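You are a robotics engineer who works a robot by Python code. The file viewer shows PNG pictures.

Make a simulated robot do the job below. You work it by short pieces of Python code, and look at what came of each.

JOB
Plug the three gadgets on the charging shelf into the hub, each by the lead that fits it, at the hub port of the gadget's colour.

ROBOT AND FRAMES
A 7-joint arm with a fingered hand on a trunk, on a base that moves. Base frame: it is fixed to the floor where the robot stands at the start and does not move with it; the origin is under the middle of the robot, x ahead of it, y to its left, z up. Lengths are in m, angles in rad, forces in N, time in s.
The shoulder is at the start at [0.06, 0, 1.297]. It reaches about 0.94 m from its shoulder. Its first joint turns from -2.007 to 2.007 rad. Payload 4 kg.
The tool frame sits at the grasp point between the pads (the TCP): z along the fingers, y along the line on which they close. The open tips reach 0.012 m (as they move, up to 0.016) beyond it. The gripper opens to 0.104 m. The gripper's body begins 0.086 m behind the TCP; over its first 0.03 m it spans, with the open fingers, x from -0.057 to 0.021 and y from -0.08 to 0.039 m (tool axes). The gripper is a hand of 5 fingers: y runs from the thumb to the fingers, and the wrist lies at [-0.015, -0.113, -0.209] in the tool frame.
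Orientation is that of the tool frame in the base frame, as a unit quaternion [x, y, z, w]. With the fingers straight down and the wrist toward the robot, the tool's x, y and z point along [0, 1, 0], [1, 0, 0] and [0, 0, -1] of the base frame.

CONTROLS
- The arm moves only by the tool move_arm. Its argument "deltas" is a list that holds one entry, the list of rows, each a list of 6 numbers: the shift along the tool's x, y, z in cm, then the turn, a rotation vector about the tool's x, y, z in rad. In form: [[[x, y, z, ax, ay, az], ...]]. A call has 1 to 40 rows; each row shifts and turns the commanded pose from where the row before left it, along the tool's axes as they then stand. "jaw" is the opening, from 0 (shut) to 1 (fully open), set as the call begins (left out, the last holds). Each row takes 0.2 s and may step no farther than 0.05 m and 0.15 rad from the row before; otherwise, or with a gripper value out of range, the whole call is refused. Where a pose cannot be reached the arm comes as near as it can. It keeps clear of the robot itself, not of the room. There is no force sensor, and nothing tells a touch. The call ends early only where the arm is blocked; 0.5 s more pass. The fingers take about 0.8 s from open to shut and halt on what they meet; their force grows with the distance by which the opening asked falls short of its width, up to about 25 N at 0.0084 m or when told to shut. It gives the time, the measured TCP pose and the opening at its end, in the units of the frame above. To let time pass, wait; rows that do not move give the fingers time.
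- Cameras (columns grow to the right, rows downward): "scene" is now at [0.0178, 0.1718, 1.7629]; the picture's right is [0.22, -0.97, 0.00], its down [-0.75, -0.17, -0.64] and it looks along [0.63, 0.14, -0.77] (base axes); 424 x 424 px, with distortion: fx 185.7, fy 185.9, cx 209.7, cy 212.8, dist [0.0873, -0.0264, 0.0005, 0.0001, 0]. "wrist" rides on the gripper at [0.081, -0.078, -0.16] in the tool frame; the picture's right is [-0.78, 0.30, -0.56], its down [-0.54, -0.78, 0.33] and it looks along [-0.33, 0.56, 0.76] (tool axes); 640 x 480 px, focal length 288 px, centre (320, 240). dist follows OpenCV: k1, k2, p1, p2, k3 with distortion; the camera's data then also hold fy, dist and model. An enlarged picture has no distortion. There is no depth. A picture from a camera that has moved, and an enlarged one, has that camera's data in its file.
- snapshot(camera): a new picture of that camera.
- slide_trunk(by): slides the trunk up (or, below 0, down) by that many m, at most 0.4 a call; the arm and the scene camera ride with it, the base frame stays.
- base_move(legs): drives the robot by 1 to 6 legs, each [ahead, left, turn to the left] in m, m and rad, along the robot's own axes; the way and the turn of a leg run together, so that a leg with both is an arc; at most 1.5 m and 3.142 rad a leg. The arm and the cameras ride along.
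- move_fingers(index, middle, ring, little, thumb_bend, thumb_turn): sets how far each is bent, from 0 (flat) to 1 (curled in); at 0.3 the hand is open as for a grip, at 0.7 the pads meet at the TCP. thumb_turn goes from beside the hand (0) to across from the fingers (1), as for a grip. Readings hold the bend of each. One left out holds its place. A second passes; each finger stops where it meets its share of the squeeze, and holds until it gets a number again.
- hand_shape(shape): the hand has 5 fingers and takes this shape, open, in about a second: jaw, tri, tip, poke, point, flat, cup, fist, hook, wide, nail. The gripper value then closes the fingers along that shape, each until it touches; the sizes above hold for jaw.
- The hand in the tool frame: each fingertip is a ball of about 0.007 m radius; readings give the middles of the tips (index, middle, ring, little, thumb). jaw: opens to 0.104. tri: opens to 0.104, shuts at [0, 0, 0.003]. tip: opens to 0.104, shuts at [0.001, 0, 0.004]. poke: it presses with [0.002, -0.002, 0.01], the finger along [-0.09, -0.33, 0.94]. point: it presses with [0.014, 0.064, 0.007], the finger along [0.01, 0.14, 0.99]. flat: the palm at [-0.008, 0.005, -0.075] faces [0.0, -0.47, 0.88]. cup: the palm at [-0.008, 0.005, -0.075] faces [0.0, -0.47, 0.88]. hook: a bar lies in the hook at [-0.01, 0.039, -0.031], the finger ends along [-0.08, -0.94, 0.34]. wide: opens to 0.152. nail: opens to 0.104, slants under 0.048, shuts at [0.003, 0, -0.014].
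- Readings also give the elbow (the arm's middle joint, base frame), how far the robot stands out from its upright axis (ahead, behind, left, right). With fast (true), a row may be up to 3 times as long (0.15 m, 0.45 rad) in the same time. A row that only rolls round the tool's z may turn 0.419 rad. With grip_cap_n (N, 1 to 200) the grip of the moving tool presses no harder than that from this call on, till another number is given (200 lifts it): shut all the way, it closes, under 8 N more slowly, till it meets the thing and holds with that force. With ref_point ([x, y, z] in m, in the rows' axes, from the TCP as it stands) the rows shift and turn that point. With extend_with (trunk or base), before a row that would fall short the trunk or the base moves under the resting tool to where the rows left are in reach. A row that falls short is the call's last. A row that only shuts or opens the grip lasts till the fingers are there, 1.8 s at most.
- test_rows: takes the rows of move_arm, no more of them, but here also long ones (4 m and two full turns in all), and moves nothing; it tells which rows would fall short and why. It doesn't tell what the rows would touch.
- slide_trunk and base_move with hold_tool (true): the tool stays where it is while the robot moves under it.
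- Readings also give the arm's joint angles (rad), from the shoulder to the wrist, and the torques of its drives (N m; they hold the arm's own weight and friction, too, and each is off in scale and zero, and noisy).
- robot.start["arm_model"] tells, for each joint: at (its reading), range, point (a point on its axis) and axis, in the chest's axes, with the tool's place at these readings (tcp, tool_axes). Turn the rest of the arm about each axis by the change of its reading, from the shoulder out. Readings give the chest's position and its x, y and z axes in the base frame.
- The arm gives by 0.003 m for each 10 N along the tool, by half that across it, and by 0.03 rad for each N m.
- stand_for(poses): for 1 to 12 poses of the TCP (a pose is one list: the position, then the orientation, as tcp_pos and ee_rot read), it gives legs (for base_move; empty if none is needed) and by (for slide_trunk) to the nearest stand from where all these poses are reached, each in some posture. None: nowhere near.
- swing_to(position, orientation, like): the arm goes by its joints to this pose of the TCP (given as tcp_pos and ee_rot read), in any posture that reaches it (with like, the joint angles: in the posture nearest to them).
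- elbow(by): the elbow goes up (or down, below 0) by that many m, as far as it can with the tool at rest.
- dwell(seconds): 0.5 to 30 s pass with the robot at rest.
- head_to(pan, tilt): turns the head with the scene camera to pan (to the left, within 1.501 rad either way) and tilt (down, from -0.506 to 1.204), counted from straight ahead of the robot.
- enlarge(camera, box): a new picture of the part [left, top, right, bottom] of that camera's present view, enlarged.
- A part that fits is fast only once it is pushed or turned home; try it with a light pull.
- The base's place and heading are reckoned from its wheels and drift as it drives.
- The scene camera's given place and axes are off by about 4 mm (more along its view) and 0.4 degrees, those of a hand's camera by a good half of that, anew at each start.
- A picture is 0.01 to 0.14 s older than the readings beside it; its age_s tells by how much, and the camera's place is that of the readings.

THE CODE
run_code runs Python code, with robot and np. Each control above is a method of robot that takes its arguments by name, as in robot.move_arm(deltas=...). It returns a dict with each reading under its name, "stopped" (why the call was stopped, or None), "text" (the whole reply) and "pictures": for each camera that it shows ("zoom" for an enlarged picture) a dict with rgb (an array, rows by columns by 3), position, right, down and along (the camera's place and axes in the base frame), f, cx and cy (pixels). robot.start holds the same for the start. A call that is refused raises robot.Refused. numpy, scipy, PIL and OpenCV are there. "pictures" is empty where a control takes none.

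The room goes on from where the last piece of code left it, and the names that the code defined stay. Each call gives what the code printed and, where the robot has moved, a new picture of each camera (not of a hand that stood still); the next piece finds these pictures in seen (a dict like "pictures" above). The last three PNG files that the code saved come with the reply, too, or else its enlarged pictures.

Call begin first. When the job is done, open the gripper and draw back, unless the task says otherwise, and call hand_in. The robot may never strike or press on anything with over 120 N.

Request:
begin()

```text
The code runs in /workdir/runs/start0.
clock: 0.0
tcp_pos: [0.4757, 0.0802, 1.1265]
ee_rot: [0.707, 0.708, 0.0, 0.0]
opening: 0.1035
shape: jaw
bend: [0.3, 0.3, 0.3, 0.3, 0.3, 0.97]
fingertips: [[0.0055, 0.0581, 0.003], [-0.0114, 0.0599, 0.004], [-0.0276, 0.0591, 0.0003], [-0.0438, 0.0572, -0.0188], [0.0004, -0.0585, 0.0014]]
joint angles: [-0.283, 0.332, -0.077, 2.229, 1.124, -0.117, -0.937]
joint torques: [0.11, -11.77, -0.57, -4.79, -0.06, -0.53, 0.0]
elbow: [0.1695, 0.0307, 1.6258]
trunk travel left (down, up): [-0.877, 0.113]
robot x, y, heading: [-0.0013, -0.0007, 0.006]
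stands out: [0.55, 0.276, 0.276, 0.276]
chest position: [0.0018, 0.0012, 1.2983]
chest axes: [[1.0, 0.0, -0.0011], [0.0, 1.0, -0.0009], [0.0011, 0.0009, 1.0]]
head pan, tilt: [0.225, 0.871]
at 0 s; pictures: scene, wrist
```

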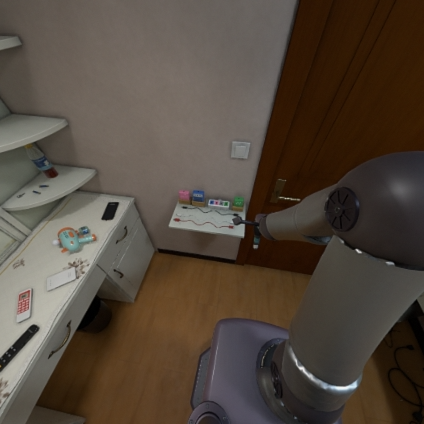

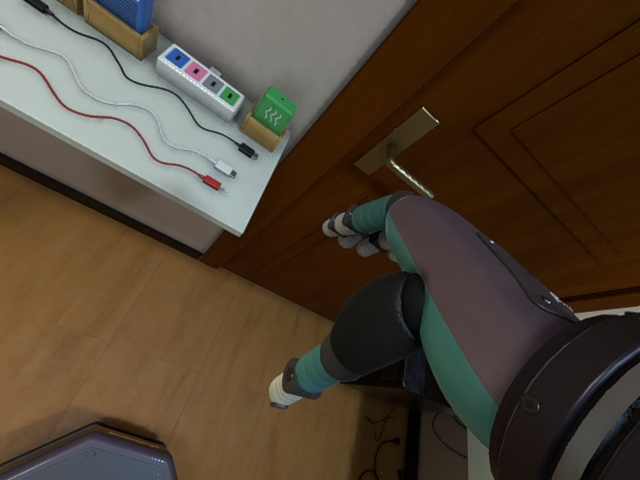

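```python
import numpy as np, json
print(robot.start.keys())
for k,v in robot.start.items():
    if k!='pictures': print(k, v)
for c,p in robot.start['pictures'].items():
    print(c,{k:v for k,v in p.items() if k!='rgb'})
r=robot.enlarge(camera='scene',box=[160,170,260,250])
print({k:v for k,v in r['pictures']['zoom'].items() if k!='rgb'}, r['pictures']['zoom']['rgb'].shape)
r=robot.enlarge(camera='wrist',box=[140,20,320,200])
```

```text
dict_keys(['stopped', 'text', 'clock', 'tcp_pos', 'ee_rot', 'opening', 'shape', 'bend', 'fingertips', 'joint angles', 'joint torques', 'elbow', 'trunk travel left (down, up)', 'robot x, y, heading', 'stands out', 'chest position', 'chest axes', 'head pan, tilt', 'pictures', 'arm_model'])
stopped None
text clock: 0.0
tcp_pos: [0.4757, 0.0802, 1.1265]
ee_rot: [0.707, 0.708, 0.0, 0.0]
opening: 0.1035
shape: jaw
bend: [0.3, 0.3, 0.3, 0.3, 0.3, 0.97]
fingertips: [[0.0055, 0.0581, 0.003], [-0.0114, 0.0599, 0.004], [-0.0276, 0.0591, 0.0003], [-0.0438, 0.0572, -0.0188], [0.0004, -0.0585, 0.0014]]
joint angles: [-0.283, 0.332, -0.077, 2.229, 1.124, -0.117, -0.937]
joint torques: [0.11, -11.77, -0.57, -4.79, -0.06, -0.53, 0.0]
elbow: [0.1695, 0.0307, 1.6258]
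trunk travel left (down, up): [-0.877, 0.113]
robot x, y, heading: [-0.0013, -0.0007, 0.006]
stands out: [0.55, 0.276, 0.276, 0.276]
chest position: [0.0018, 0.0012, 1.2983]
chest axes: [[1.0, 0.0, -0.0011], [0.0, 1.0, -0.0009], [0.0011, 0.0009, 1.0]]
head pan, tilt: [0.225, 0.871]
clock 0.0
tcp_pos [0.4757, 0.0802, 1.1265]
ee_rot [0.707, 0.708, 0.0, 0.0]
opening 0.1035
shape jaw
bend [0.3, 0.3, 0.3, 0.3, 0.3, 0.97]
fingertips [[0.0055, 0.0581, 0.003], [-0.0114, 0.0599, 0.004], [-0.0276, 0.0591, 0.0003], [-0.0438, 0.0572, -0.0188], [0.0004, -0.0585, 0.0014]]
joint angles [-0.283, 0.332, -0.077, 2.229, 1.124, -0.117, -0.937]
joint torques [0.11, -11.77, -0.57, -4.79, -0.06, -0.53, 0.0]
elbow [0.1695, 0.0307, 1.6258]
trunk travel left (down, up) [-0.877, 0.113]
robot x, y, heading [-0.0013, -0.0007, 0.006]
stands out [0.55, 0.276, 0.276, 0.276]
chest position [0.0018, 0.0012, 1.2983]
chest axes [[1.0, 0.0, -0.0011], [0.0, 1.0, -0.0009], [0.0011, 0.0009, 1.0]]
head pan, tilt [0.225, 0.871]
arm_model {'at': [-0.28187, 0.33091, -0.07645, 2.22826, 1.12399, -0.11711, -0.93811], 'range': [[-1.95477, 1.95477], [-0.31416, 2.70526], [-2.56563, 2.56563], [0.03491, 2.6529], [-2.86234, 2.86234], [-2.00713, 2.00713], [-3.00197, 3.00197]], 'point': [[0.0587, -0.0011, -0.0998], [0.0586, -0.0012, 0.0002], [0.0913, 0.0083, 0.0995], [0.1675, 0.0302, 0.3313], [0.2284, 0.0408, 0.2379], [0.3579, 0.0635, 0.0395], [0.4001, 0.0635, -0.0163]], 'axis': [[0.0011, 0.0009, -1.0], [-0.2782, 0.9605, 0.0006], [0.3111, 0.0896, 0.9461], [-0.208, 0.9778, -0.0242], [0.5438, 0.0951, -0.8338], [0.6433, 0.5909, 0.4869], [0.603, 0.0009, -0.7977]], 'slides': [False, False, False, False, False, False, False], 'tcp': [0.4716, 0.0787, -0.1695], 'tool_axes': [[-0.0001, 1.0, 0.0011], [1.0, 0.0001, 0.0015], [0.0015, 0.0011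, -1.0]]}
scene {'position': array([0.0178, 0.1718, 1.7629]), 'right': array([ 2.233e-01, -9.747e-01,  6.000e-04]), 'down': array([-0.7463, -0.1714, -0.6431]), 'along': array([ 0.627 ,  0.1432, -0.7658]), 'f': 185.7, 'cx': 209.7, 'cy': 212.8, 'fy': 185.9, 'dist': array([ 0.0873, -0.0264,  0.0005,  0.0001,  0.    ]), 'model': 'radial', 'age_s': 0.087}
wrist {'position': array([0.3972, 0.1605, 1.2856]), 'right': array([ 0.2963, -0.7755,  0.5574]), 'down': array([-0.7758, -0.5359, -0.3332]), 'along': array([ 0.5572, -0.3337, -0.7604]), 'f': 288.0, 'cx': 320.0, 'cy': 240.0, 'age_s': 0.065}
{'position': array([0.0178, 0.1718, 1.7629]), 'right': array([ 2.233e-01, -9.747e-01,  6.000e-04]), 'down': array([-0.7463, -0.1714, -0.6431]), 'along': array([ 0.627 ,  0.1432, -0.7658]), 'f': 792.3, 'cx': 210.6, 'cy': 223.8, 'age_s': 0.087} (424, 424, 3)
at 0 s; pictures: 002_zoom.png, 003_zoom.png
```

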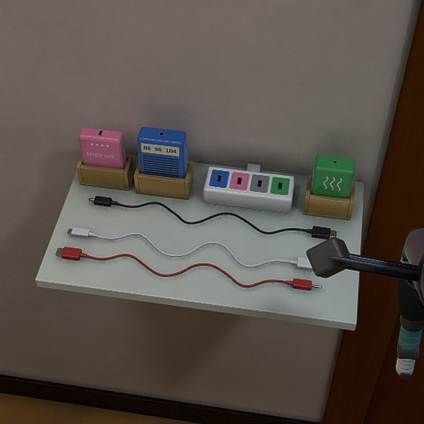

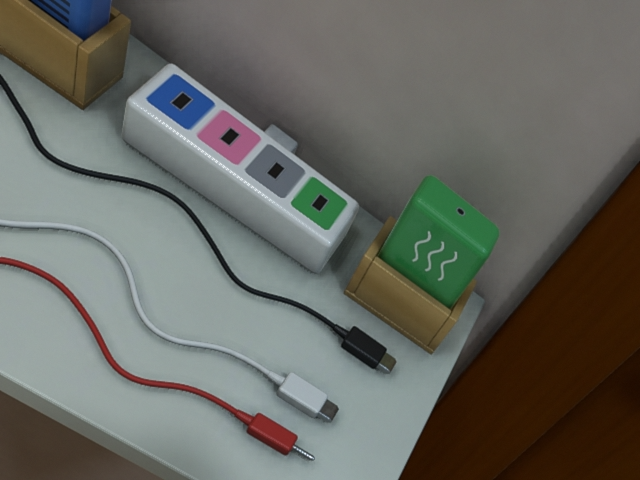

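```python
import cv2
from PIL import Image
from scipy.spatial.transform import Rotation as Rot
np.set_printoptions(precision=4,suppress=True,linewidth=160)
def ray(p,u,v):
    if 'dist' in p and p.get('dist') is not None and np.any(p['dist']):
        K=np.array([[p['f'],0,p['cx']],[0,p.get('fy',p['f']),p['cy']],[0,0,1.]])
        x,y=cv2.undistortPoints(np.array([[[u,v]]],float),K,np.array(p['dist']))[0,0]
    else:
        x,y=(u-p['cx'])/p['f'],(v-p['cy'])/p['f']
    d=np.array(p['along'])+x*np.array(p['right'])+y*np.array(p['down'])
    return np.array(p['position']),d/np.linalg.norm(d)
def tri(*obs):
    A=np.zeros((3,3));b=np.zeros(3);rs=[]
    for p,u,v in obs:
        o,d=ray(p,u,v);M=np.eye(3)-np.outer(d,d);A+=M;b+=M@o;rs.append((o,M))
    X=np.linalg.solve(A,b)
    return X,[round(float(np.linalg.norm(M@(X-o))),4) for o,M in rs]
def onz(p,u,v,z):
    o,d=ray(p,u,v);return o+d*(z-o[2])/d[2]
def proj(p,X):
    q=np.array(X)-p['position'];x,y,z=q@p['right'],q@p['down'],q@p['along']
    return np.array([p['cx']+p['f']*x/z,p['cy']+p['f']*y/z])
zs=robot.enlarge(camera='scene',box=[160,170,260,250])['pictures']['zoom']
zw=robot.enlarge(camera='wrist',box=[140,20,320,200])['pictures']['zoom']
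for n,a,b in [('blue',(219,179),(181,101)),('pink',(239,181),(229,136)),('grey',(259,183),(275,170)),('green',(280,186),(319,203)),('greensock',(334,160),(460,211)),('redplug',(302,285),(272,434)),('blackplug',(321,232),(364,347))]:
    print(n,tri((zs,*a),(zw,*b)))
w0=robot.start['pictures']['wrist']
print('corner',tri((zs,356,324),(w0,241,233)))
for n,a in [('fl',(36,281)),('fr',(356,324)),('br',(364,183))]: print(n,onz(zs,*a,0.87))
```

```text
blue (array([0.8064, 0.338 , 0.9089]), [0.002, 0.002])
pink (array([0.8082, 0.3082, 0.9096]), [0.0018, 0.0018])
grey (array([0.8119, 0.2788, 0.9081]), [0.0017, 0.0017])
green (array([0.8059, 0.2469, 0.9153]), [0.0015, 0.0015])
greensock (array([0.8198, 0.176 , 0.9701]), [0.0016, 0.0016])
redplug (array([0.7021, 0.1924, 0.8261]), [0.0007, 0.0007])
blackplug (array([0.7441, 0.1768, 0.9016]), [0.0014, 0.0014])
corner (array([0.6298, 0.1102, 0.8596]), [0.0005, 0.0005])
fl [0.5937 0.5517 0.87  ]
fr [0.6225 0.1113 0.87  ]
br [0.8816 0.1271 0.87  ]
at 0 s; pictures: 004_zoom.png, 005_zoom.png
```

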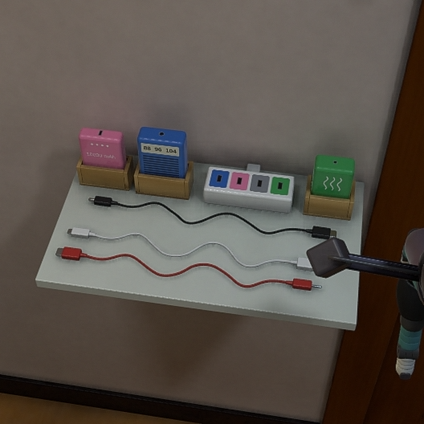

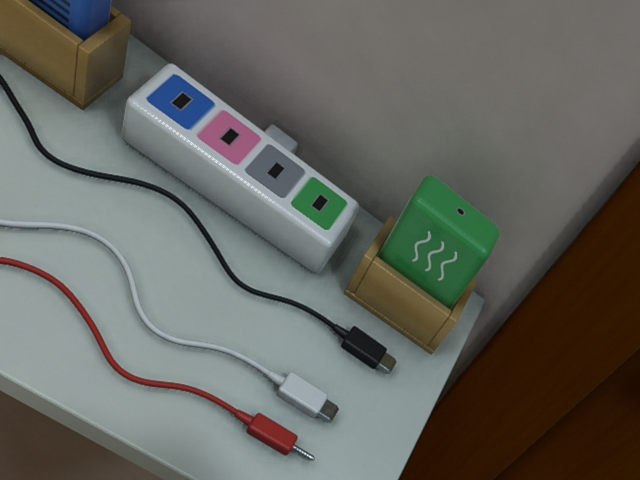

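```python
s0=robot.start['pictures']['scene']
for n,a in [('desk foot near',(133,302)),('desk foot far',(156,252)),('wall foot L',(160,252)),('wall foot R',(240,264)),('door foot',(310,275)),('bin',(110,318)),('desk foot 2',(85,420))]: print(n,onz(s0,*a,0))
for n,a in [('desk top far',(134,198)),('desk top mid',(70,300)),('desk near',(0,415))]: print(n,onz(s0,*a,0.75))
Image.fromarray(s0['rgb']).resize((1060,1060),Image.LANCZOS).save('a.png')
r=robot.enlarge(camera='scene',box=[170,180,215,225])
```

```text
desk foot near [0.3317 0.9235 0.    ]
desk foot far [0.8158 0.9285 0.    ]
wall foot L [0.8246 0.8881 0.    ]
wall foot R [0.8782 0.0571 0.    ]
door foot [ 0.9257 -0.5947  0.    ]
bin [0.1859 1.0454 0.    ]
desk foot 2 [-0.3364  0.8794  0.    ]
desk top far [0.8614 0.9485 0.75  ]
desk top mid [0.1461 0.9079 0.75  ]
desk near [-0.2459  0.8849  0.75  ]
at 0 s; pictures: a.png
```

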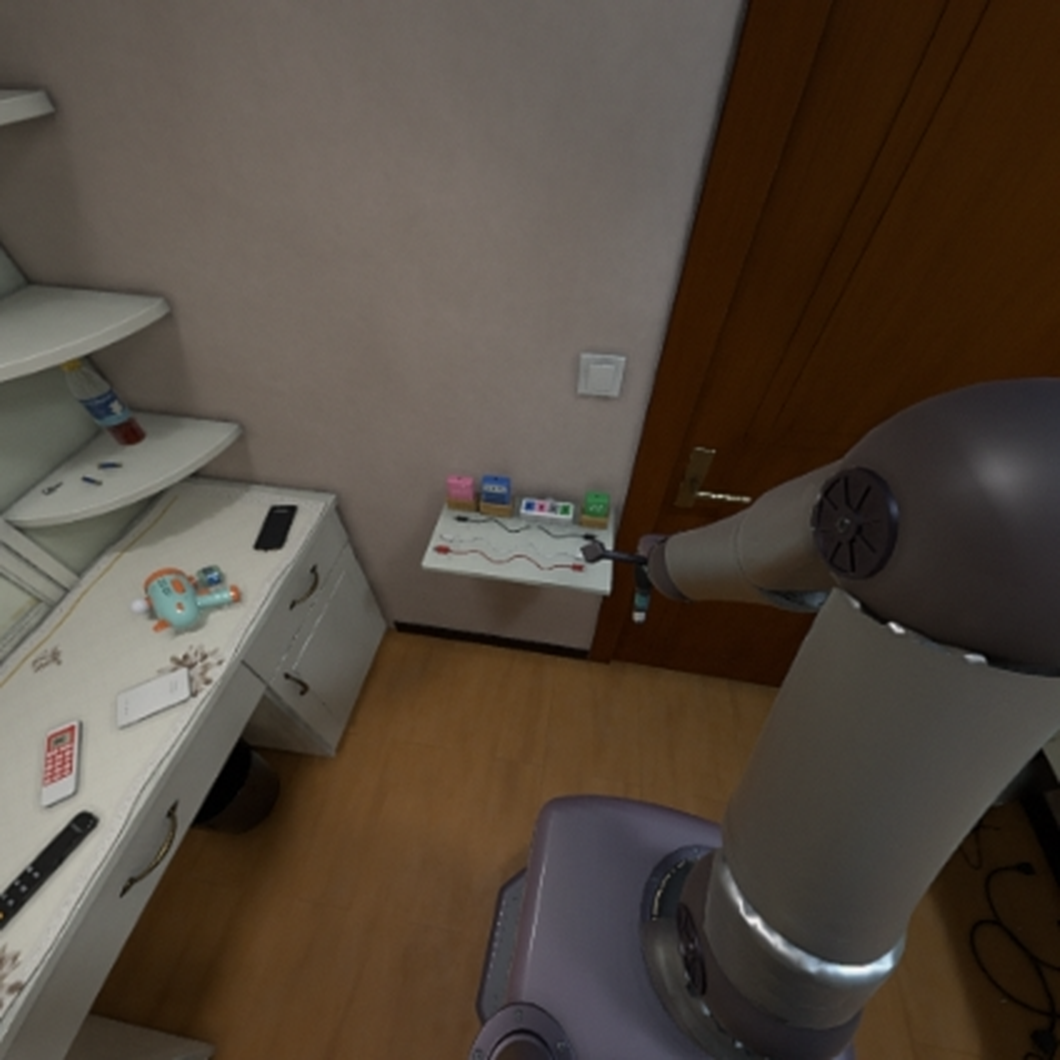

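```python
r=robot.base_move(legs=[[0.14,0.27,0.0]])
print(r['text'])
```

```text
clock: 2.5
tcp_pos: [0.6157, 0.3492, 1.1269]
ee_rot: [0.707, 0.707, -0.002, 0.0]
opening: 0.1035
shape: jaw
bend: [0.3, 0.3, 0.3, 0.3, 0.3, 0.97]
fingertips: [[0.0055, 0.0581, 0.003], [-0.0114, 0.0599, 0.004], [-0.0276, 0.0591, 0.0003], [-0.0438, 0.0572, -0.0188], [0.0004, -0.0585, 0.0014]]
joint angles: [-0.29, 0.332, -0.084, 2.227, 1.131, -0.115, -0.944]
joint torques: [0.25, -11.57, -1.06, -4.88, 0.01, -0.61, -0.04]
elbow: [0.3123, 0.3022, 1.6277]
trunk travel left (down, up): [-0.877, 0.113]
robot x, y, heading: [0.1435, 0.2713, 0.001]
stands out: [0.55, 0.276, 0.276, 0.276]
chest position: [0.1435, 0.2711, 1.2974]
chest axes: [[1.0, -0.0018, -0.0012], [0.0018, 1.0, -0.0012], [0.0012, 0.0012, 1.0]]
head pan, tilt: [0.225, 0.871]
at 2 s; pictures: scene, wrist
```

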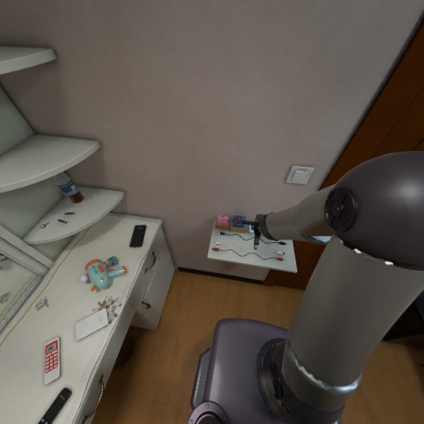

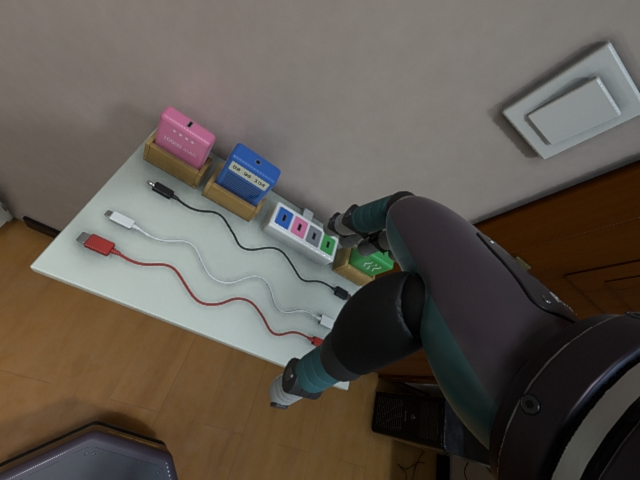

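```python
import time
S={'r':r}
def pose(r=None):
    r=r or S['r']
    return np.array(r['tcp_pos'],float),Rot.from_quat(r['ee_rot'])
def rows_to(p0,R0,p1,R1,step=0.03,astep=0.12,n=None):
    dv=(R0.inv()*R1).as_rotvec()
    n=n or max(1,int(np.ceil(max(np.linalg.norm(p1-p0)/step,np.linalg.norm(dv)/astep))))
    rows=[];R=R0
    for i in range(n):
        d=R.inv().apply((p1-p0)/n)*100
        rows.append([float(x) for x in list(d)+list(dv/n)])
        R=R*Rot.from_rotvec(dv/n)
    return rows
def brief(r):
    p,R=pose(r)
    print('t',r['clock'],'tcp',p,'q',r['ee_rot'],'open',r['opening'],'stopped',r['stopped'])
def go(p1,R1=None,step=0.03,astep=0.12,quiet=False,**kw):
    p0,R0=pose()
    R1=R0 if R1 is None else R1
    rows=rows_to(p0,R0,np.array(p1,float),R1,step,astep)
    for i in range(0,len(rows),40):
        r=robot.move_arm(deltas=[rows[i:i+40]],**kw);S['r']=r
        if r['stopped']: break
    if not quiet:
        brief(r);p,R=pose();print('  err mm',(p-p1)*1000,'deg',np.degrees((R*R1.inv()).as_rotvec()))
    return r
def keep(r): S['r']=r; return r
def save(img,name,scale=1):
    im=Image.fromarray(img)
    if scale!=1: im=im.resize((int(im.width*scale),int(im.height*scale)),Image.LANCZOS)
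    im.save(name)
ims=[]
for sh in ['tip','nail','tri']:
    r=keep(robot.hand_shape(shape=sh))
    print(sh,r['opening'],r['bend'],r['fingertips'])
    for j in [0.3,0.12]:
        r=keep(robot.move_arm(deltas=[[[0]*6]*4],jaw=j))
        print('  ',j,r['opening'],r['bend'],r['fingertips'])
    ims.append(r['pictures']['wrist']['rgb'])
save(np.hstack([i[120:440,220:560] for i in ims]),'a.png',1.3)
print(r['text'])
```

```text
tip 0.0977 [0.31, 0.9, 0.93, 0.92, 0.33, 0.97] [[0.0001, 0.0581, 0.0021], [-0.0091, -0.0035, -0.043], [-0.0246, -0.007, -0.0514], [-0.0372, -0.0086, -0.0549], [0.0004, -0.0585, 0.0014]]
   0.3 0.0319 [0.58, 0.93, 0.95, 0.96, 0.58, 1.0] [[0.0006, 0.0219, 0.0038], [-0.009, -0.004, -0.0483], [-0.0246, -0.0067, -0.0547], [-0.0372, -0.0076, -0.0623], [-0.0002, -0.0233, 0.0034]]
   0.12 0.01 [0.65, 0.93, 0.95, 0.96, 0.66, 1.0] [[0.0018, 0.0131, 0.0038], [-0.009, -0.004, -0.0483], [-0.0253, -0.0065, -0.0557], [-0.0372, -0.0076, -0.0623], [0.0004, -0.0135, 0.0029]]
Traceback (most recent call last):
  File "code5", line 41, in <module>
    ims.append(r['pictures']['wrist']['rgb'])
               ~~~~~~~~~~~~~^^^^^^^^^
KeyError: 'wrist'
at 8 s; pictures: scene, wrist
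```

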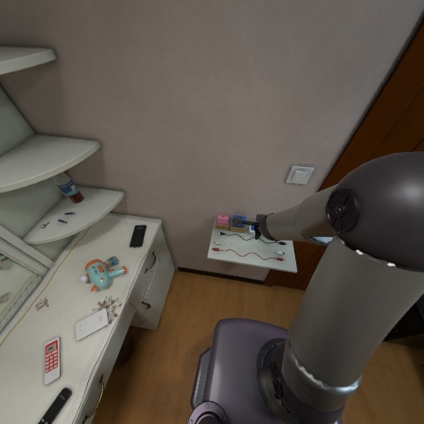

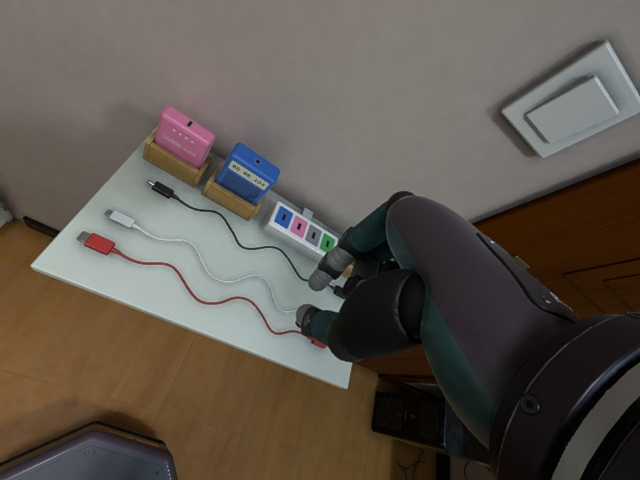

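```python
def snap(c='wrist'): return robot.snapshot(camera=c)['pictures'][c]
def zoom(box,c='wrist'): return robot.enlarge(camera=c,box=[float(b) for b in box])['pictures']['zoom']
ims=[zoom([260,220,420,340])['rgb']]
for sh in ['nail','tri']:
    r=keep(robot.hand_shape(shape=sh))
    print(sh,r['opening'],r['bend'],r['fingertips'])
    for j in [0.3,0.12]:
        r=keep(robot.move_arm(deltas=[[[0]*6]*4],jaw=j))
        print('  ',j,r['opening'],r['bend'],r['fingertips'])
    ims.append(zoom([260,220,420,340])['rgb'])
```

```text
nail 0.0992 [0.3, 0.93, 0.95, 0.96, 0.33, 0.97] [[0.0003, 0.0582, 0.0018], [-0.009, -0.004, -0.0483], [-0.0253, -0.0065, -0.0557], [-0.0372, -0.0076, -0.0623], [0.0013, -0.0585, 0.0022]]
   0.3 0.0315 [0.7, 0.93, 0.95, 0.96, 0.5, 1.0] [[0.0015, 0.0227, -0.0141], [-0.009, -0.004, -0.0483], [-0.025, -0.0069, -0.0547], [-0.036, -0.0079, -0.0623], [0.0014, -0.0241, -0.016]]
   0.12 0.0132 [0.73, 0.93, 0.95, 0.96, 0.5, 1.0] [[0.0028, 0.0134, -0.0138], [-0.009, -0.004, -0.0483], [-0.025, -0.0069, -0.0547], [-0.036, -0.0079, -0.0623], [0.0017, -0.0142, -0.0145]]
tri 0.0989 [0.31, 0.33, 0.95, 0.96, 0.32, 0.97] [[0.0083, 0.0577, 0.0027], [-0.0086, 0.0548, 0.0046], [-0.0248, -0.0068, -0.055], [-0.036, -0.0079, -0.0623], [0.0012, -0.058, 0.002]]
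   0.3 0.0305 [0.58, 0.58, 0.95, 0.96, 0.58, 1.0] [[0.0088, 0.0225, 0.003], [-0.0093, 0.0237, 0.0044], [-0.0248, -0.0068, -0.055], [-0.036, -0.0079, -0.0623], [0.0005, -0.024, 0.0031]]
   0.12 0.0115 [0.64, 0.65, 0.95, 0.96, 0.65, 1.0] [[0.0089, 0.014, 0.0037], [-0.0086, 0.0133, 0.004], [-0.0255, -0.0065, -0.0553], [-0.0371, -0.008, -0.0618], [-0.0001, -0.0143, 0.0022]]
at 18 s; pictures: scene, wrist, 013_zoom.png, 017_zoom.png, 021_zoom.png
```

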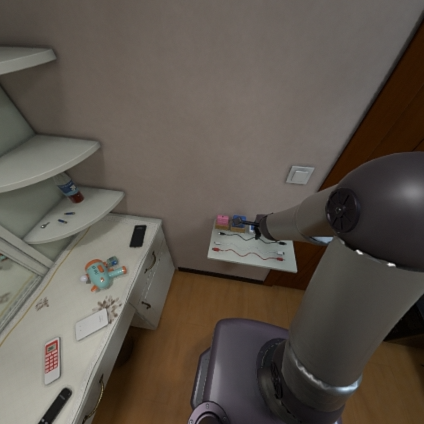

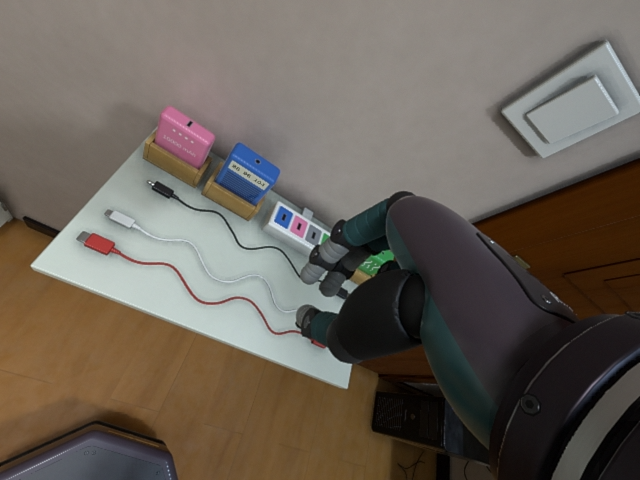

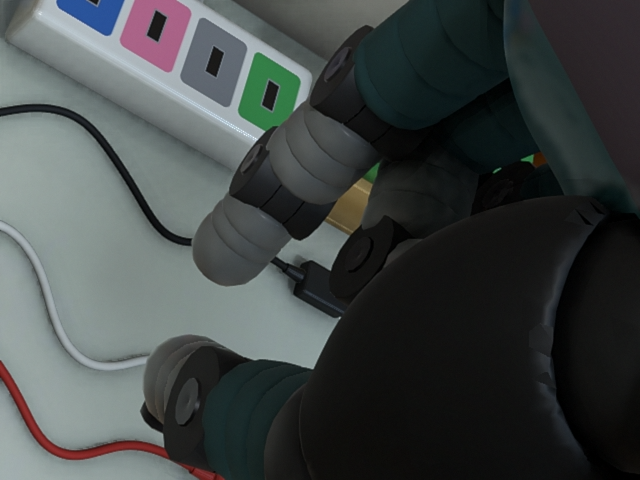

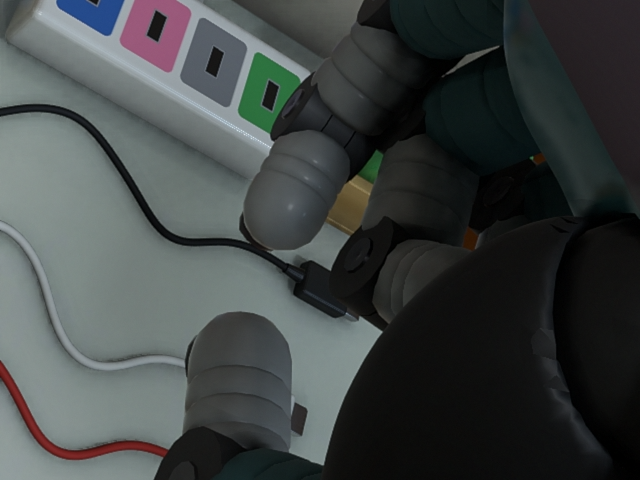

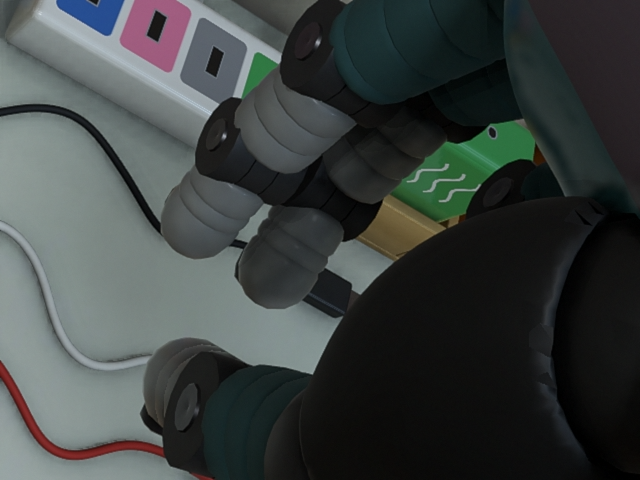

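```python
r=keep(robot.hand_shape(shape='tip'))
r=keep(robot.move_arm(deltas=[[[0]*6]*3],jaw=0.25))
w1=snap()
print('blue sock',tri((w1,257,162),(zs,162,134)))
print('pink sock',tri((w1,189,123),(zs,101,132)))
print('hub blue',tri((w1,284,217),(zs,219,179),(zw,181,101)))
print('corner',tri((w1,347,388),(zs,356,324),(w0,241,233)))
print('corner L',tri((w1,31,266),(zs,36,281)))
R0=Rot.from_matrix(np.array([[0,1,0],[1,0,0],[0,0,-1.]]).T)
def look(X,half=53.4,p=None):
    p=p or snap()
    u,v=proj(p,X)
    hw,hh=half,half*0.75
    u=min(max(u,hw),640-hw);v=min(max(v,hh),480-hh)
    return zoom([u-hw,v-hh,u+hw,v+hh])
r=go([0.72,0.40,1.06],R0)
```

```text
blue sock (array([0.8003, 0.4208, 0.9871]), [0.0008, 0.0008])
pink sock (array([0.7984, 0.5118, 0.9731]), [0.0007, 0.0007])
hub blue (array([0.8072, 0.3378, 0.9092]), [0.0016, 0.0028, 0.0012])
corner (array([0.6223, 0.1109, 0.8735]), [0.002, 0.0019, 0.0004])
corner L (array([0.5967, 0.5523, 0.8655]), [0.0012, 0.0012])
t 22.5 tcp [0.7192 0.3991 1.0606] q [0.708, 0.706, -0.001, 0.0] open 0.0248 stopped None
  err mm [-0.8 -0.9  0.6] deg [-0.081   0.081  -0.1621]
at 23 s; pictures: scene, wrist
```

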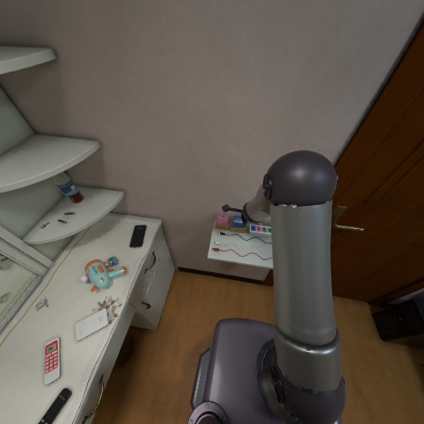

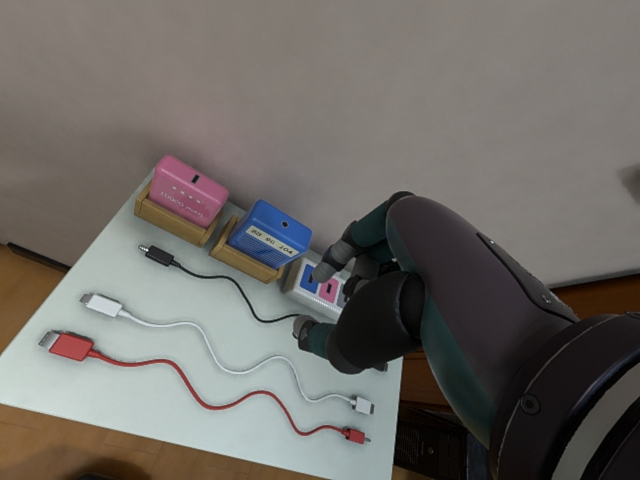

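```python
V={}
def zs_at(u,v,h=53.4):
    u=min(max(u,h),640-h);v=min(max(v,h*.75),480-h*.75)
    return zoom([u-h,v-h*.75,u+h,v+h*.75])
V['A']=snap()
V['A_pink']=zs_at(190,190);V['A_blue']=zs_at(272,232);V['A_bl']=zs_at(130,280);V['A_rl']=zs_at(80,325);V['A_r']=zs_at(360,415)
def sheet(ps,name,cols=2,scale=1):
    ims=[p['rgb'] if isinstance(p,dict) else p for p in ps]
    while len(ims)%cols: ims.append(np.zeros_like(ims[0]))
    save(np.vstack([np.hstack(ims[i:i+cols]) for i in range(0,len(ims),cols)]),name,scale)
sheet([V['A_pink'],V['A_blue'],V['A_bl'],V['A_rl']],'a.png')
save(V['A_r']['rgb'],'b.png')
```

```text
at 23 s; pictures: a.png, b.png
```

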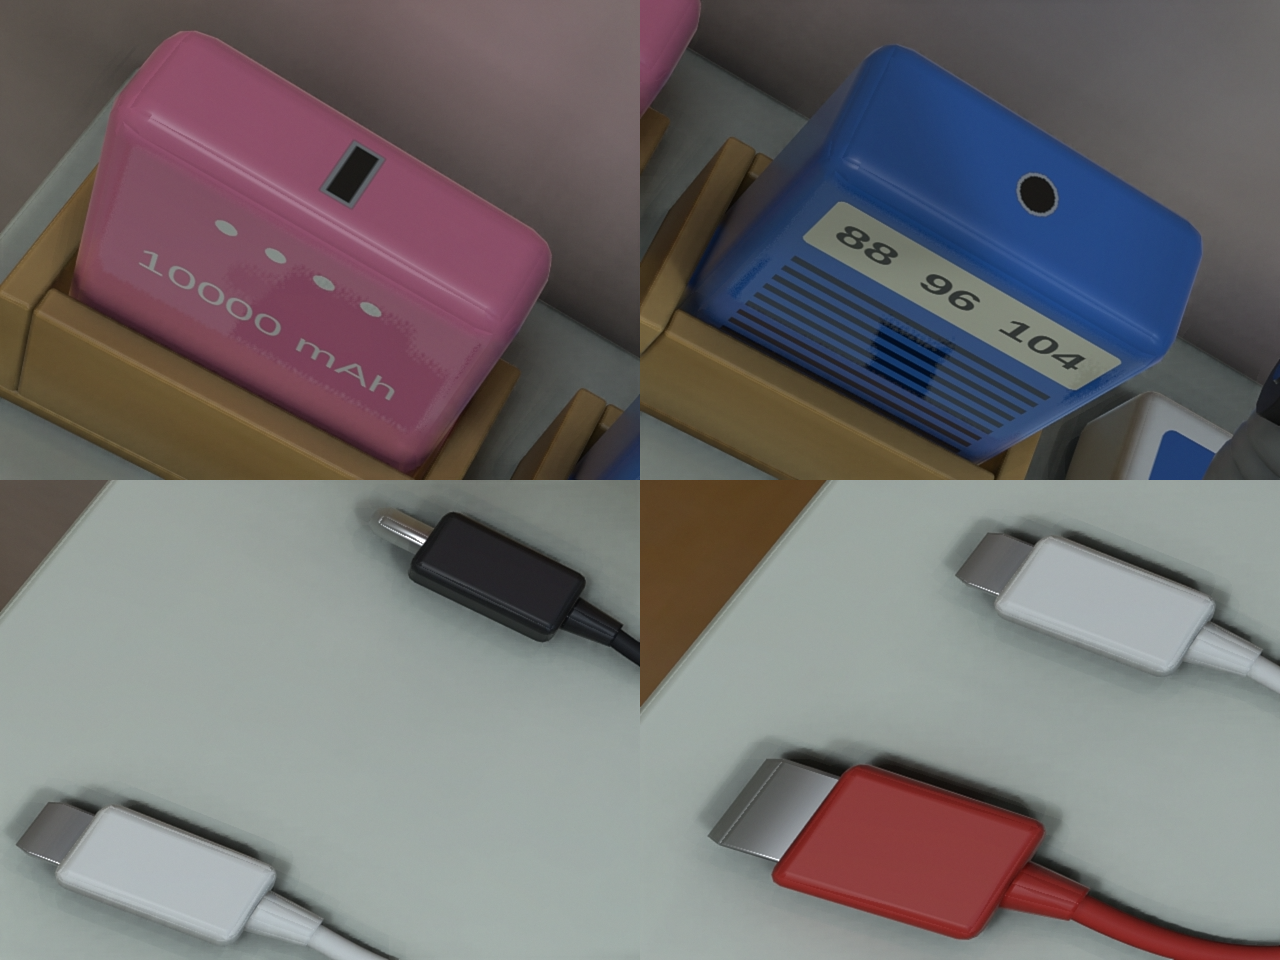

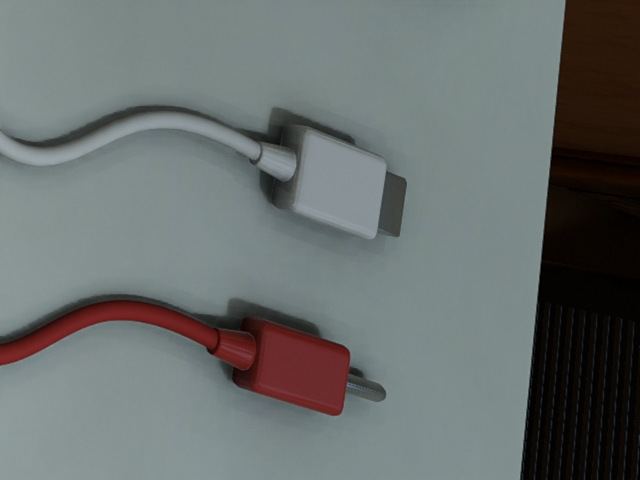

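```python
r=go([0.72,0.22,1.03],R0)
V['B']=snap()
def at(key,X,base):
    u,v=proj(V[base],X);V[key]=zs_at(u,v);return V[key]
at('B_hub',[0.808,0.30,0.91],'B');at('B_blue',[0.80,0.42,0.987],'B');at('B_pink',[0.798,0.51,0.973],'B')
at('B_bl',[0.72,0.49,0.875],'B');at('B_rl',[0.66,0.51,0.875],'B')
sheet([V['B_hub'],V['B_blue'],V['B_pink'],V['B_bl'],V['B_rl']],'a.png')
save(V['B']['rgb'],'b.png')
r=go([0.72,0.09,1.0],R0)
V['C']=snap()
at('C_hub',[0.808,0.30,0.91],'C');at('C_green',[0.82,0.176,0.96],'C');at('C_r1',[0.74,0.17,0.875],'C');at('C_r2',[0.685,0.19,0.875],'C')
sheet([V['C_hub'],V['C_green'],V['C_r1'],V['C_r2']],'c.png')
```

```text
t 24.5 tcp [0.7209 0.2203 1.0284] q [0.707, 0.707, 0.0, 0.0] open 0.0248 stopped None
  err mm [ 0.9  0.3 -1.6] deg [0. 0. 0.]
t 26.7 tcp [0.7192 0.0887 1.0014] q [0.707, 0.707, 0.002, 0.001] open 0.0248 stopped None
  err mm [-0.8 -1.3  1.4] deg [ 0.081  -0.2431  0.    ]
at 27 s; pictures: scene, wrist, a.png, b.png, c.png
```

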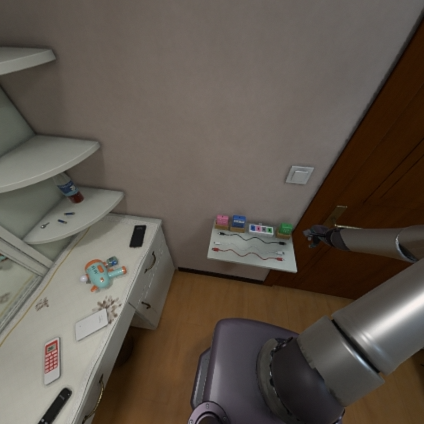

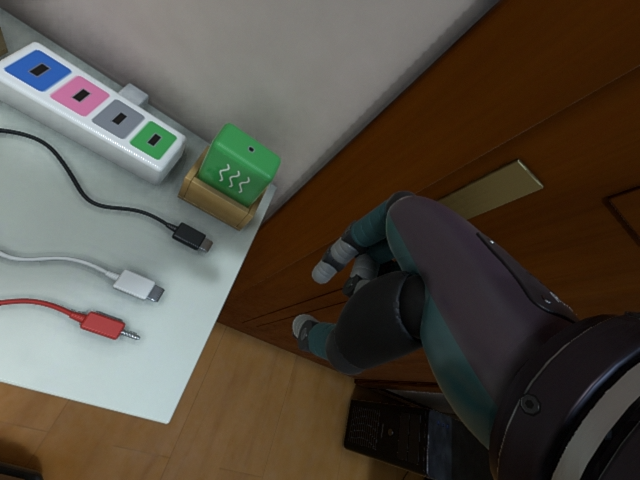

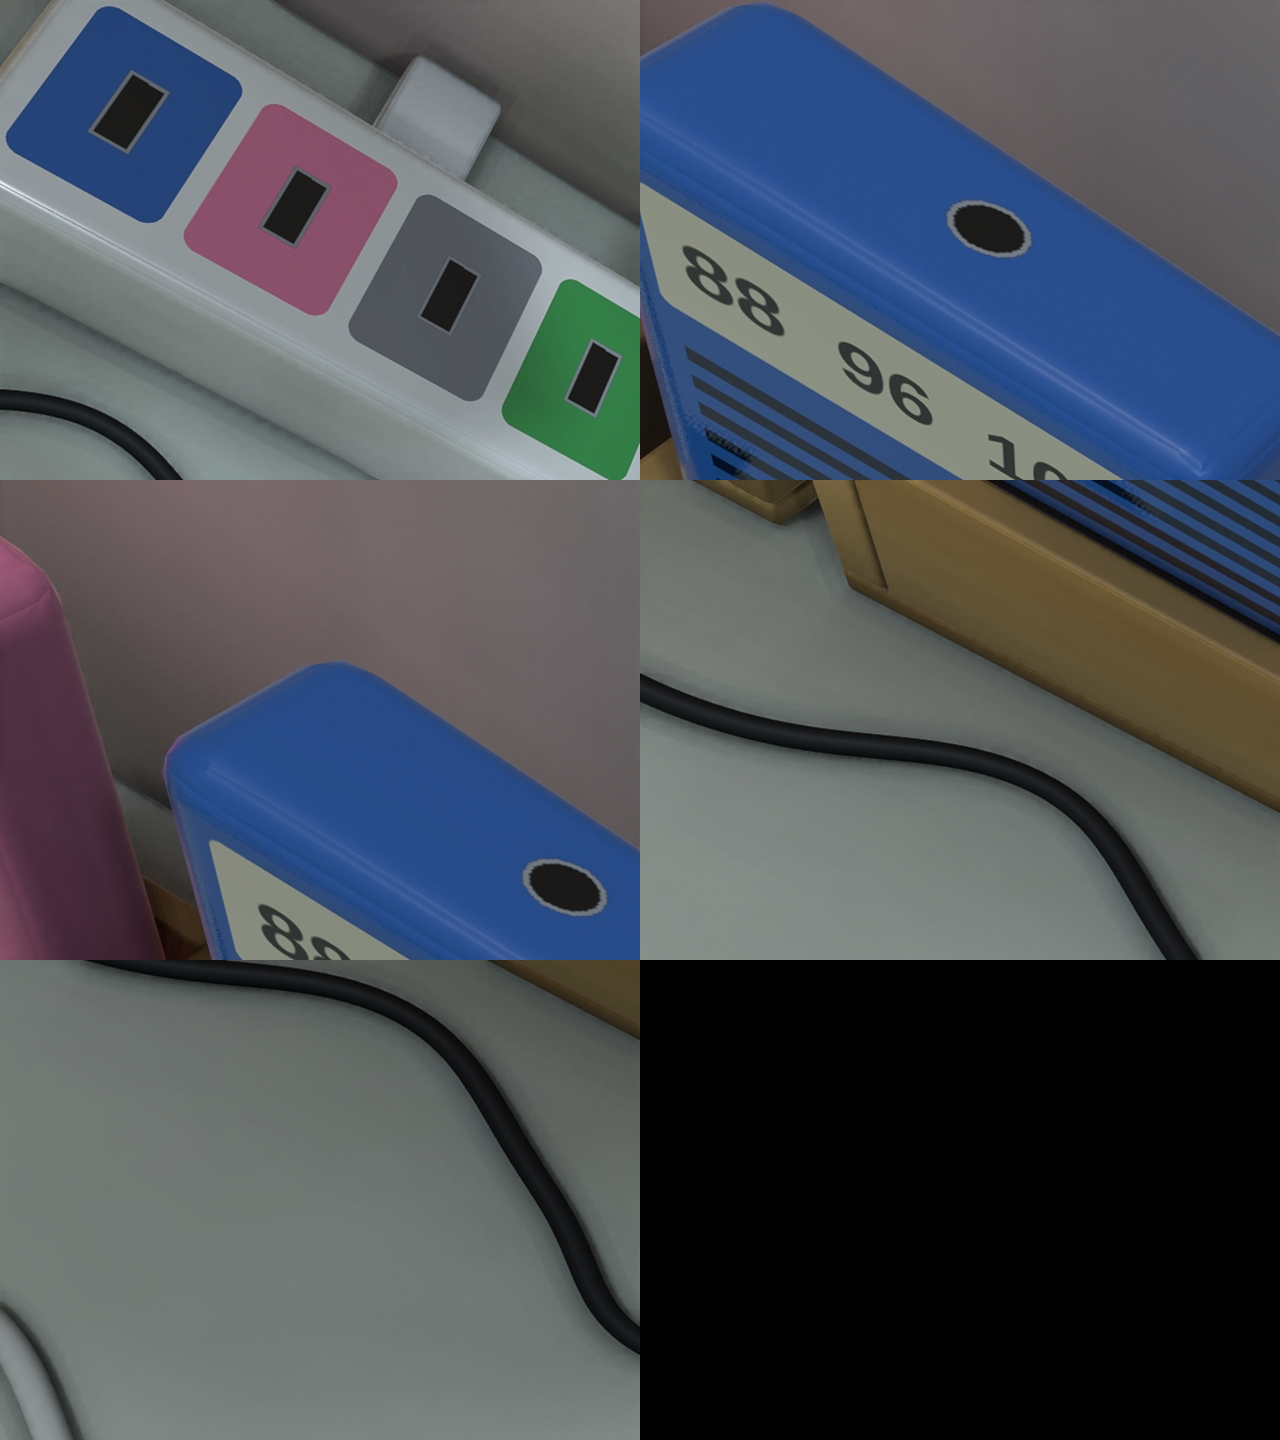

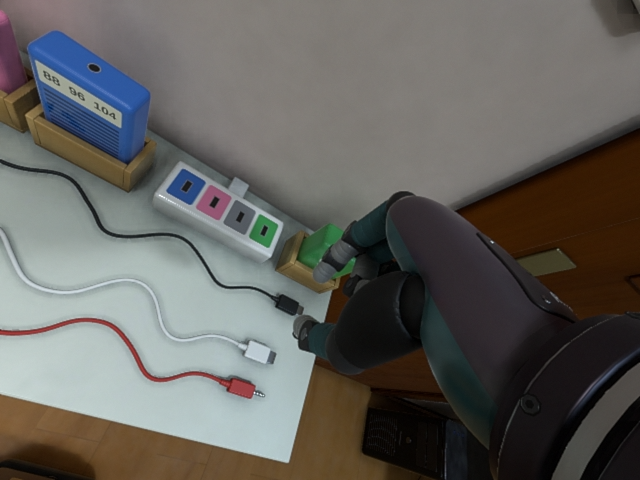

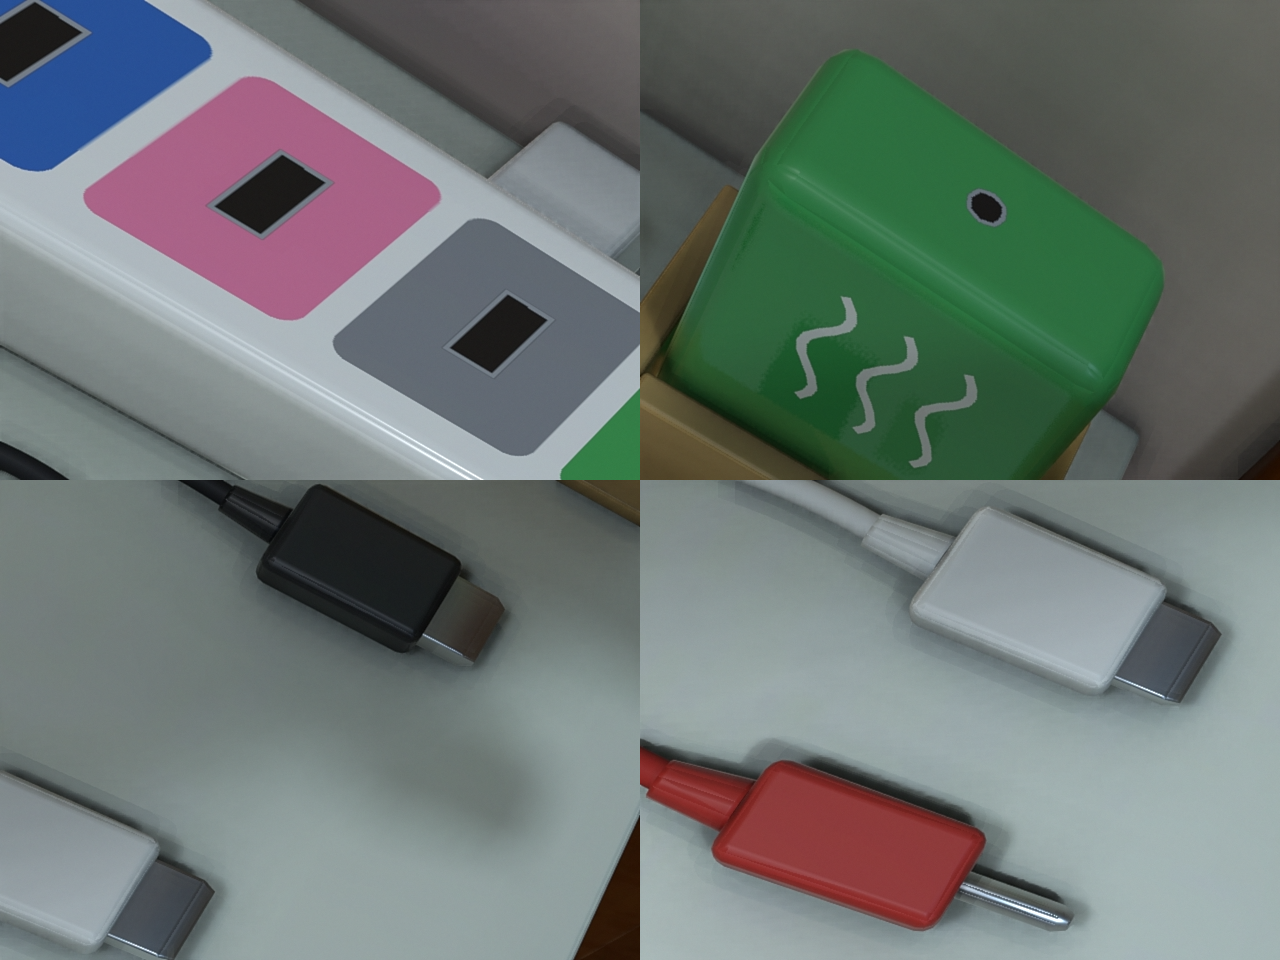

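```python
from scipy import ndimage as ndi
def blob(p,u,v,thr=55,rad=70):
    g=p['rgb'].astype(float).max(2)
    m=g<thr
    lab,n=ndi.label(m)
    l=lab[int(round(v)),int(round(u))]
    if l==0: return None
    mm=ndi.binary_fill_holes(lab==l)
    ys,xs=np.nonzero(mm)
    return xs.mean(),ys.mean(),mm
O={}
def add(name,key,u,v,auto=True):
    if auto:
        b=blob(V[key],u,v);u,v=b[:2]
    O.setdefault(name,[]).append((key,u,v))
add('s_pink','A_pink',352,174);add('s_blue','A_blue',397,194);add('s_blue','B_blue',349,228)
add('h_blue','B_hub',128,112);add('h_pink','B_hub',295,206);add('h_grey','B_hub',450,296);add('h_green','B_hub',594,377)
add('h_pink','C_hub',270,194);add('h_grey','C_hub',498,333);add('s_green','C_green',346,207)
V['w1']=w1
for n in ['s_blue','h_pink','h_grey']:
    print(n,tri(*[(V[k],u,v) for k,u,v in O[n]]))
print('green',tri((V['C_green'],346,207),(zw,460,211)))
print('pink',tri((V['A_pink'],352,174),(w1,189,123)))
print('red R top',tri((V['C_r2'],209,362),(V['A_r'],300,367)))
print('white R top',tri((V['C_r2'],400,115),(V['A_r'],339,183)))
print('shelf corner',tri((V['B'],289,462),(V['C'],168,423),(w1,347,388)))
for k in ['A','B','C']: print(k,{a:b for a,b in V[k].items() if a!='rgb'})
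print({a:b for a,b in V['C_r2'].items() if a!='rgb'})
```

```text
s_blue (array([0.8044, 0.4201, 0.9859]), [0.0003, 0.0003])
h_pink (array([0.8087, 0.3066, 0.9125]), [0.0006, 0.0006])
h_grey (array([0.8105, 0.2769, 0.9126]), [0.0006, 0.0006])
green (array([0.8159, 0.1748, 0.9733]), [0.0006, 0.0006])
pink (array([0.7971, 0.5105, 0.9757]), [0.0002, 0.0002])
red R top (array([0.6657, 0.1909, 0.886 ]), [0.0, 0.0])
white R top (array([0.7012, 0.1906, 0.8864]), [0.0001, 0.0001])
shelf corner (array([0.6232, 0.112 , 0.8788]), [0.0016, 0.0006, 0.001])
A {'position': array([0.6444, 0.4808, 1.2188]), 'right': array([ 0.2978, -0.776 ,  0.556 ]), 'down': array([-0.7792, -0.5342, -0.3281]), 'along': array([ 0.5516, -0.3354, -0.7638]), 'f': 288.0, 'cx': 320.0, 'cy': 240.0, 'age_s': 0.064}
B {'position': array([0.6463, 0.3007, 1.1878]), 'right': array([ 0.2968, -0.776 ,  0.5565]), 'down': array([-0.7781, -0.5344, -0.3301]), 'along': array([ 0.5536, -0.3351, -0.7624]), 'f': 288.0, 'cx': 320.0, 'cy': 240.0, 'age_s': 0.082}
C {'position': array([0.6423, 0.1701, 1.1592]), 'right': array([ 0.293 , -0.7779,  0.5559]), 'down': array([-0.7754, -0.5335, -0.3379]), 'along': array([ 0.5594, -0.332 , -0.7595]), 'f': 288.0, 'cx': 320.0, 'cy': 240.0, 'age_s': 0.068}
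{'position': array([0.6423, 0.1701, 1.1592]), 'right': array([ 0.293 , -0.7779,  0.5559]), 'down': array([-0.7754, -0.5335, -0.3379]), 'along': array([ 0.5594, -0.332 , -0.7595]), 'f': 1725.7, 'cx': 1511.3, 'cy': -147.4, 'age_s': 0.068}
at 27 s; pictures: none, as the robot has not moved
```

```python
def rect(p,c,z,half=(0.03,0.03),res=0.0001,grid=0.005):
    # top view: up = +x, right = -y
    nx=int(2*half[0]/res);ny=int(2*half[1]/res)
    X=c[0]+half[0]-(np.arange(nx)+.5)*res;Y=c[1]+half[1]-(np.arange(ny)+.5)*res
    P=np.stack(np.broadcast_arrays(X[:,None],Y[None,:],z),-1)-p['position']
    d=P@p['along'];u=p['cx']+p['f']*(P@p['right'])/d;v=p['cy']+p['f']*(P@p['down'])/d
    im=cv2.remap(p['rgb'],u.astype(np.float32),v.astype(np.float32),cv2.INTER_LINEAR).copy()
    if grid:
        for gx in np.arange(np.ceil((c[0]-half[0])/grid),np.floor((c[0]+half[0])/grid)+1)*grid:
            i=int(round((c[0]+half[0]-gx)/res));cv2.line(im,(0,i),(8,i),(255,255,0),1);cv2.putText(im,'%.3f'%gx,(10,i+4),0,0.35,(255,255,0),1)
        for gy in np.arange(np.ceil((c[1]-half[1])/grid),np.floor((c[1]+half[1])/grid)+1)*grid:
            j=int(round((c[1]+half[1]-gy)/res));cv2.line(im,(j,0),(j,8),(255,255,0),1);cv2.putText(im,'%.3f'%gy,(j-16,20),0,0.35,(255,255,0),1)
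    return im
print('back corner',onz(V['C_green'],497,437,0.878))
for uv in [(265,5),(350,68),(520,145),(635,222)]: print('wall line',onz(V['B_hub'],*uv,0.878))
for uv in [(150,135),(320,232)]: print('wall line',onz(V['B'],*uv,0.878))
print('block',tri((V['B_hub'],420,55),(V['C_hub'],560,120)))
print('h_blue',onz(V['B_hub'],*O['h_blue'][0][1:],0.9125),'h_green',onz(V['B_hub'],*O['h_green'][0][1:],0.9125))
h=(0.015,0.025)
ims=[rect(V['C_r2'],[0.6657,0.188],0.8845,h),rect(V['C_r2'],[0.701,0.188],0.8845,h),rect(V['C_r1'],onz(V['C_r1'],380,95,0.8845),0.8845,h),
rect(V['A_bl'],onz(V['A_bl'],480,85,0.8845),0.8845,h),rect(V['A_rl'],onz(V['A_rl'],440,110,0.8845),0.8845,h),rect(V['A_rl'],onz(V['A_rl'],240,360,0.8845),0.8845,h),
rect(V['C_hub'],[0.8087,0.3066],0.9125,h),rect(V['A_pink'],[0.7971,0.5105],0.9757,h),rect(V['B_blue'],[0.8044,0.42],0.9859,h),rect(V['C_green'],[0.8159,0.1748],0.9733,h)]
sheet(ims,'a.png',cols=3)
Rc=np.array([V['A']['right'],V['A']['down'],V['A']['along']])
def tool_ray(u,v):
    d=np.array([-0.33,0.56,0.76])+(u-320)/288*np.array([-0.78,0.30,-0.56])+(v-240)/288*np.array([-0.54,-0.78,0.33])
    return np.array([0.081,-0.078,-0.16]),d
for n,uv in [('tip',(322,272)),('dip',(337,254)),('pip',(362,234)),('pip back',(352,222)),('mcp',(402,205)),('mcp back',(398,192))]:
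    o,d=tool_ray(*uv);print(n,o+d*(0.004-o[0])/d[0])
```

```text
back corner [0.8781 0.128  0.878 ]
wall line [0.8656 0.3337 0.878 ]
wall line [0.8646 0.3139 0.878 ]
wall line [0.873  0.2775 0.878 ]
wall line [0.8735 0.2482 0.878 ]
wall line [0.8576 0.4021 0.878 ]
wall line [0.8829 0.169  0.878 ]
block (array([0.8664, 0.3042, 0.892 ]), [0.0005, 0.0005])
h_blue [0.8075 0.3362 0.9125] h_green [0.8132 0.247  0.9125]
tip [ 0.004   0.0146 -0.0056]
dip [ 0.004   0.0253 -0.0178]
pip [ 0.004   0.0324 -0.0405]
pip back [ 0.004   0.0511 -0.0238]
mcp [ 0.004   0.0392 -0.0713]
mcp back [ 0.004   0.0536 -0.0656]
at 27 s; pictures: a.png
```

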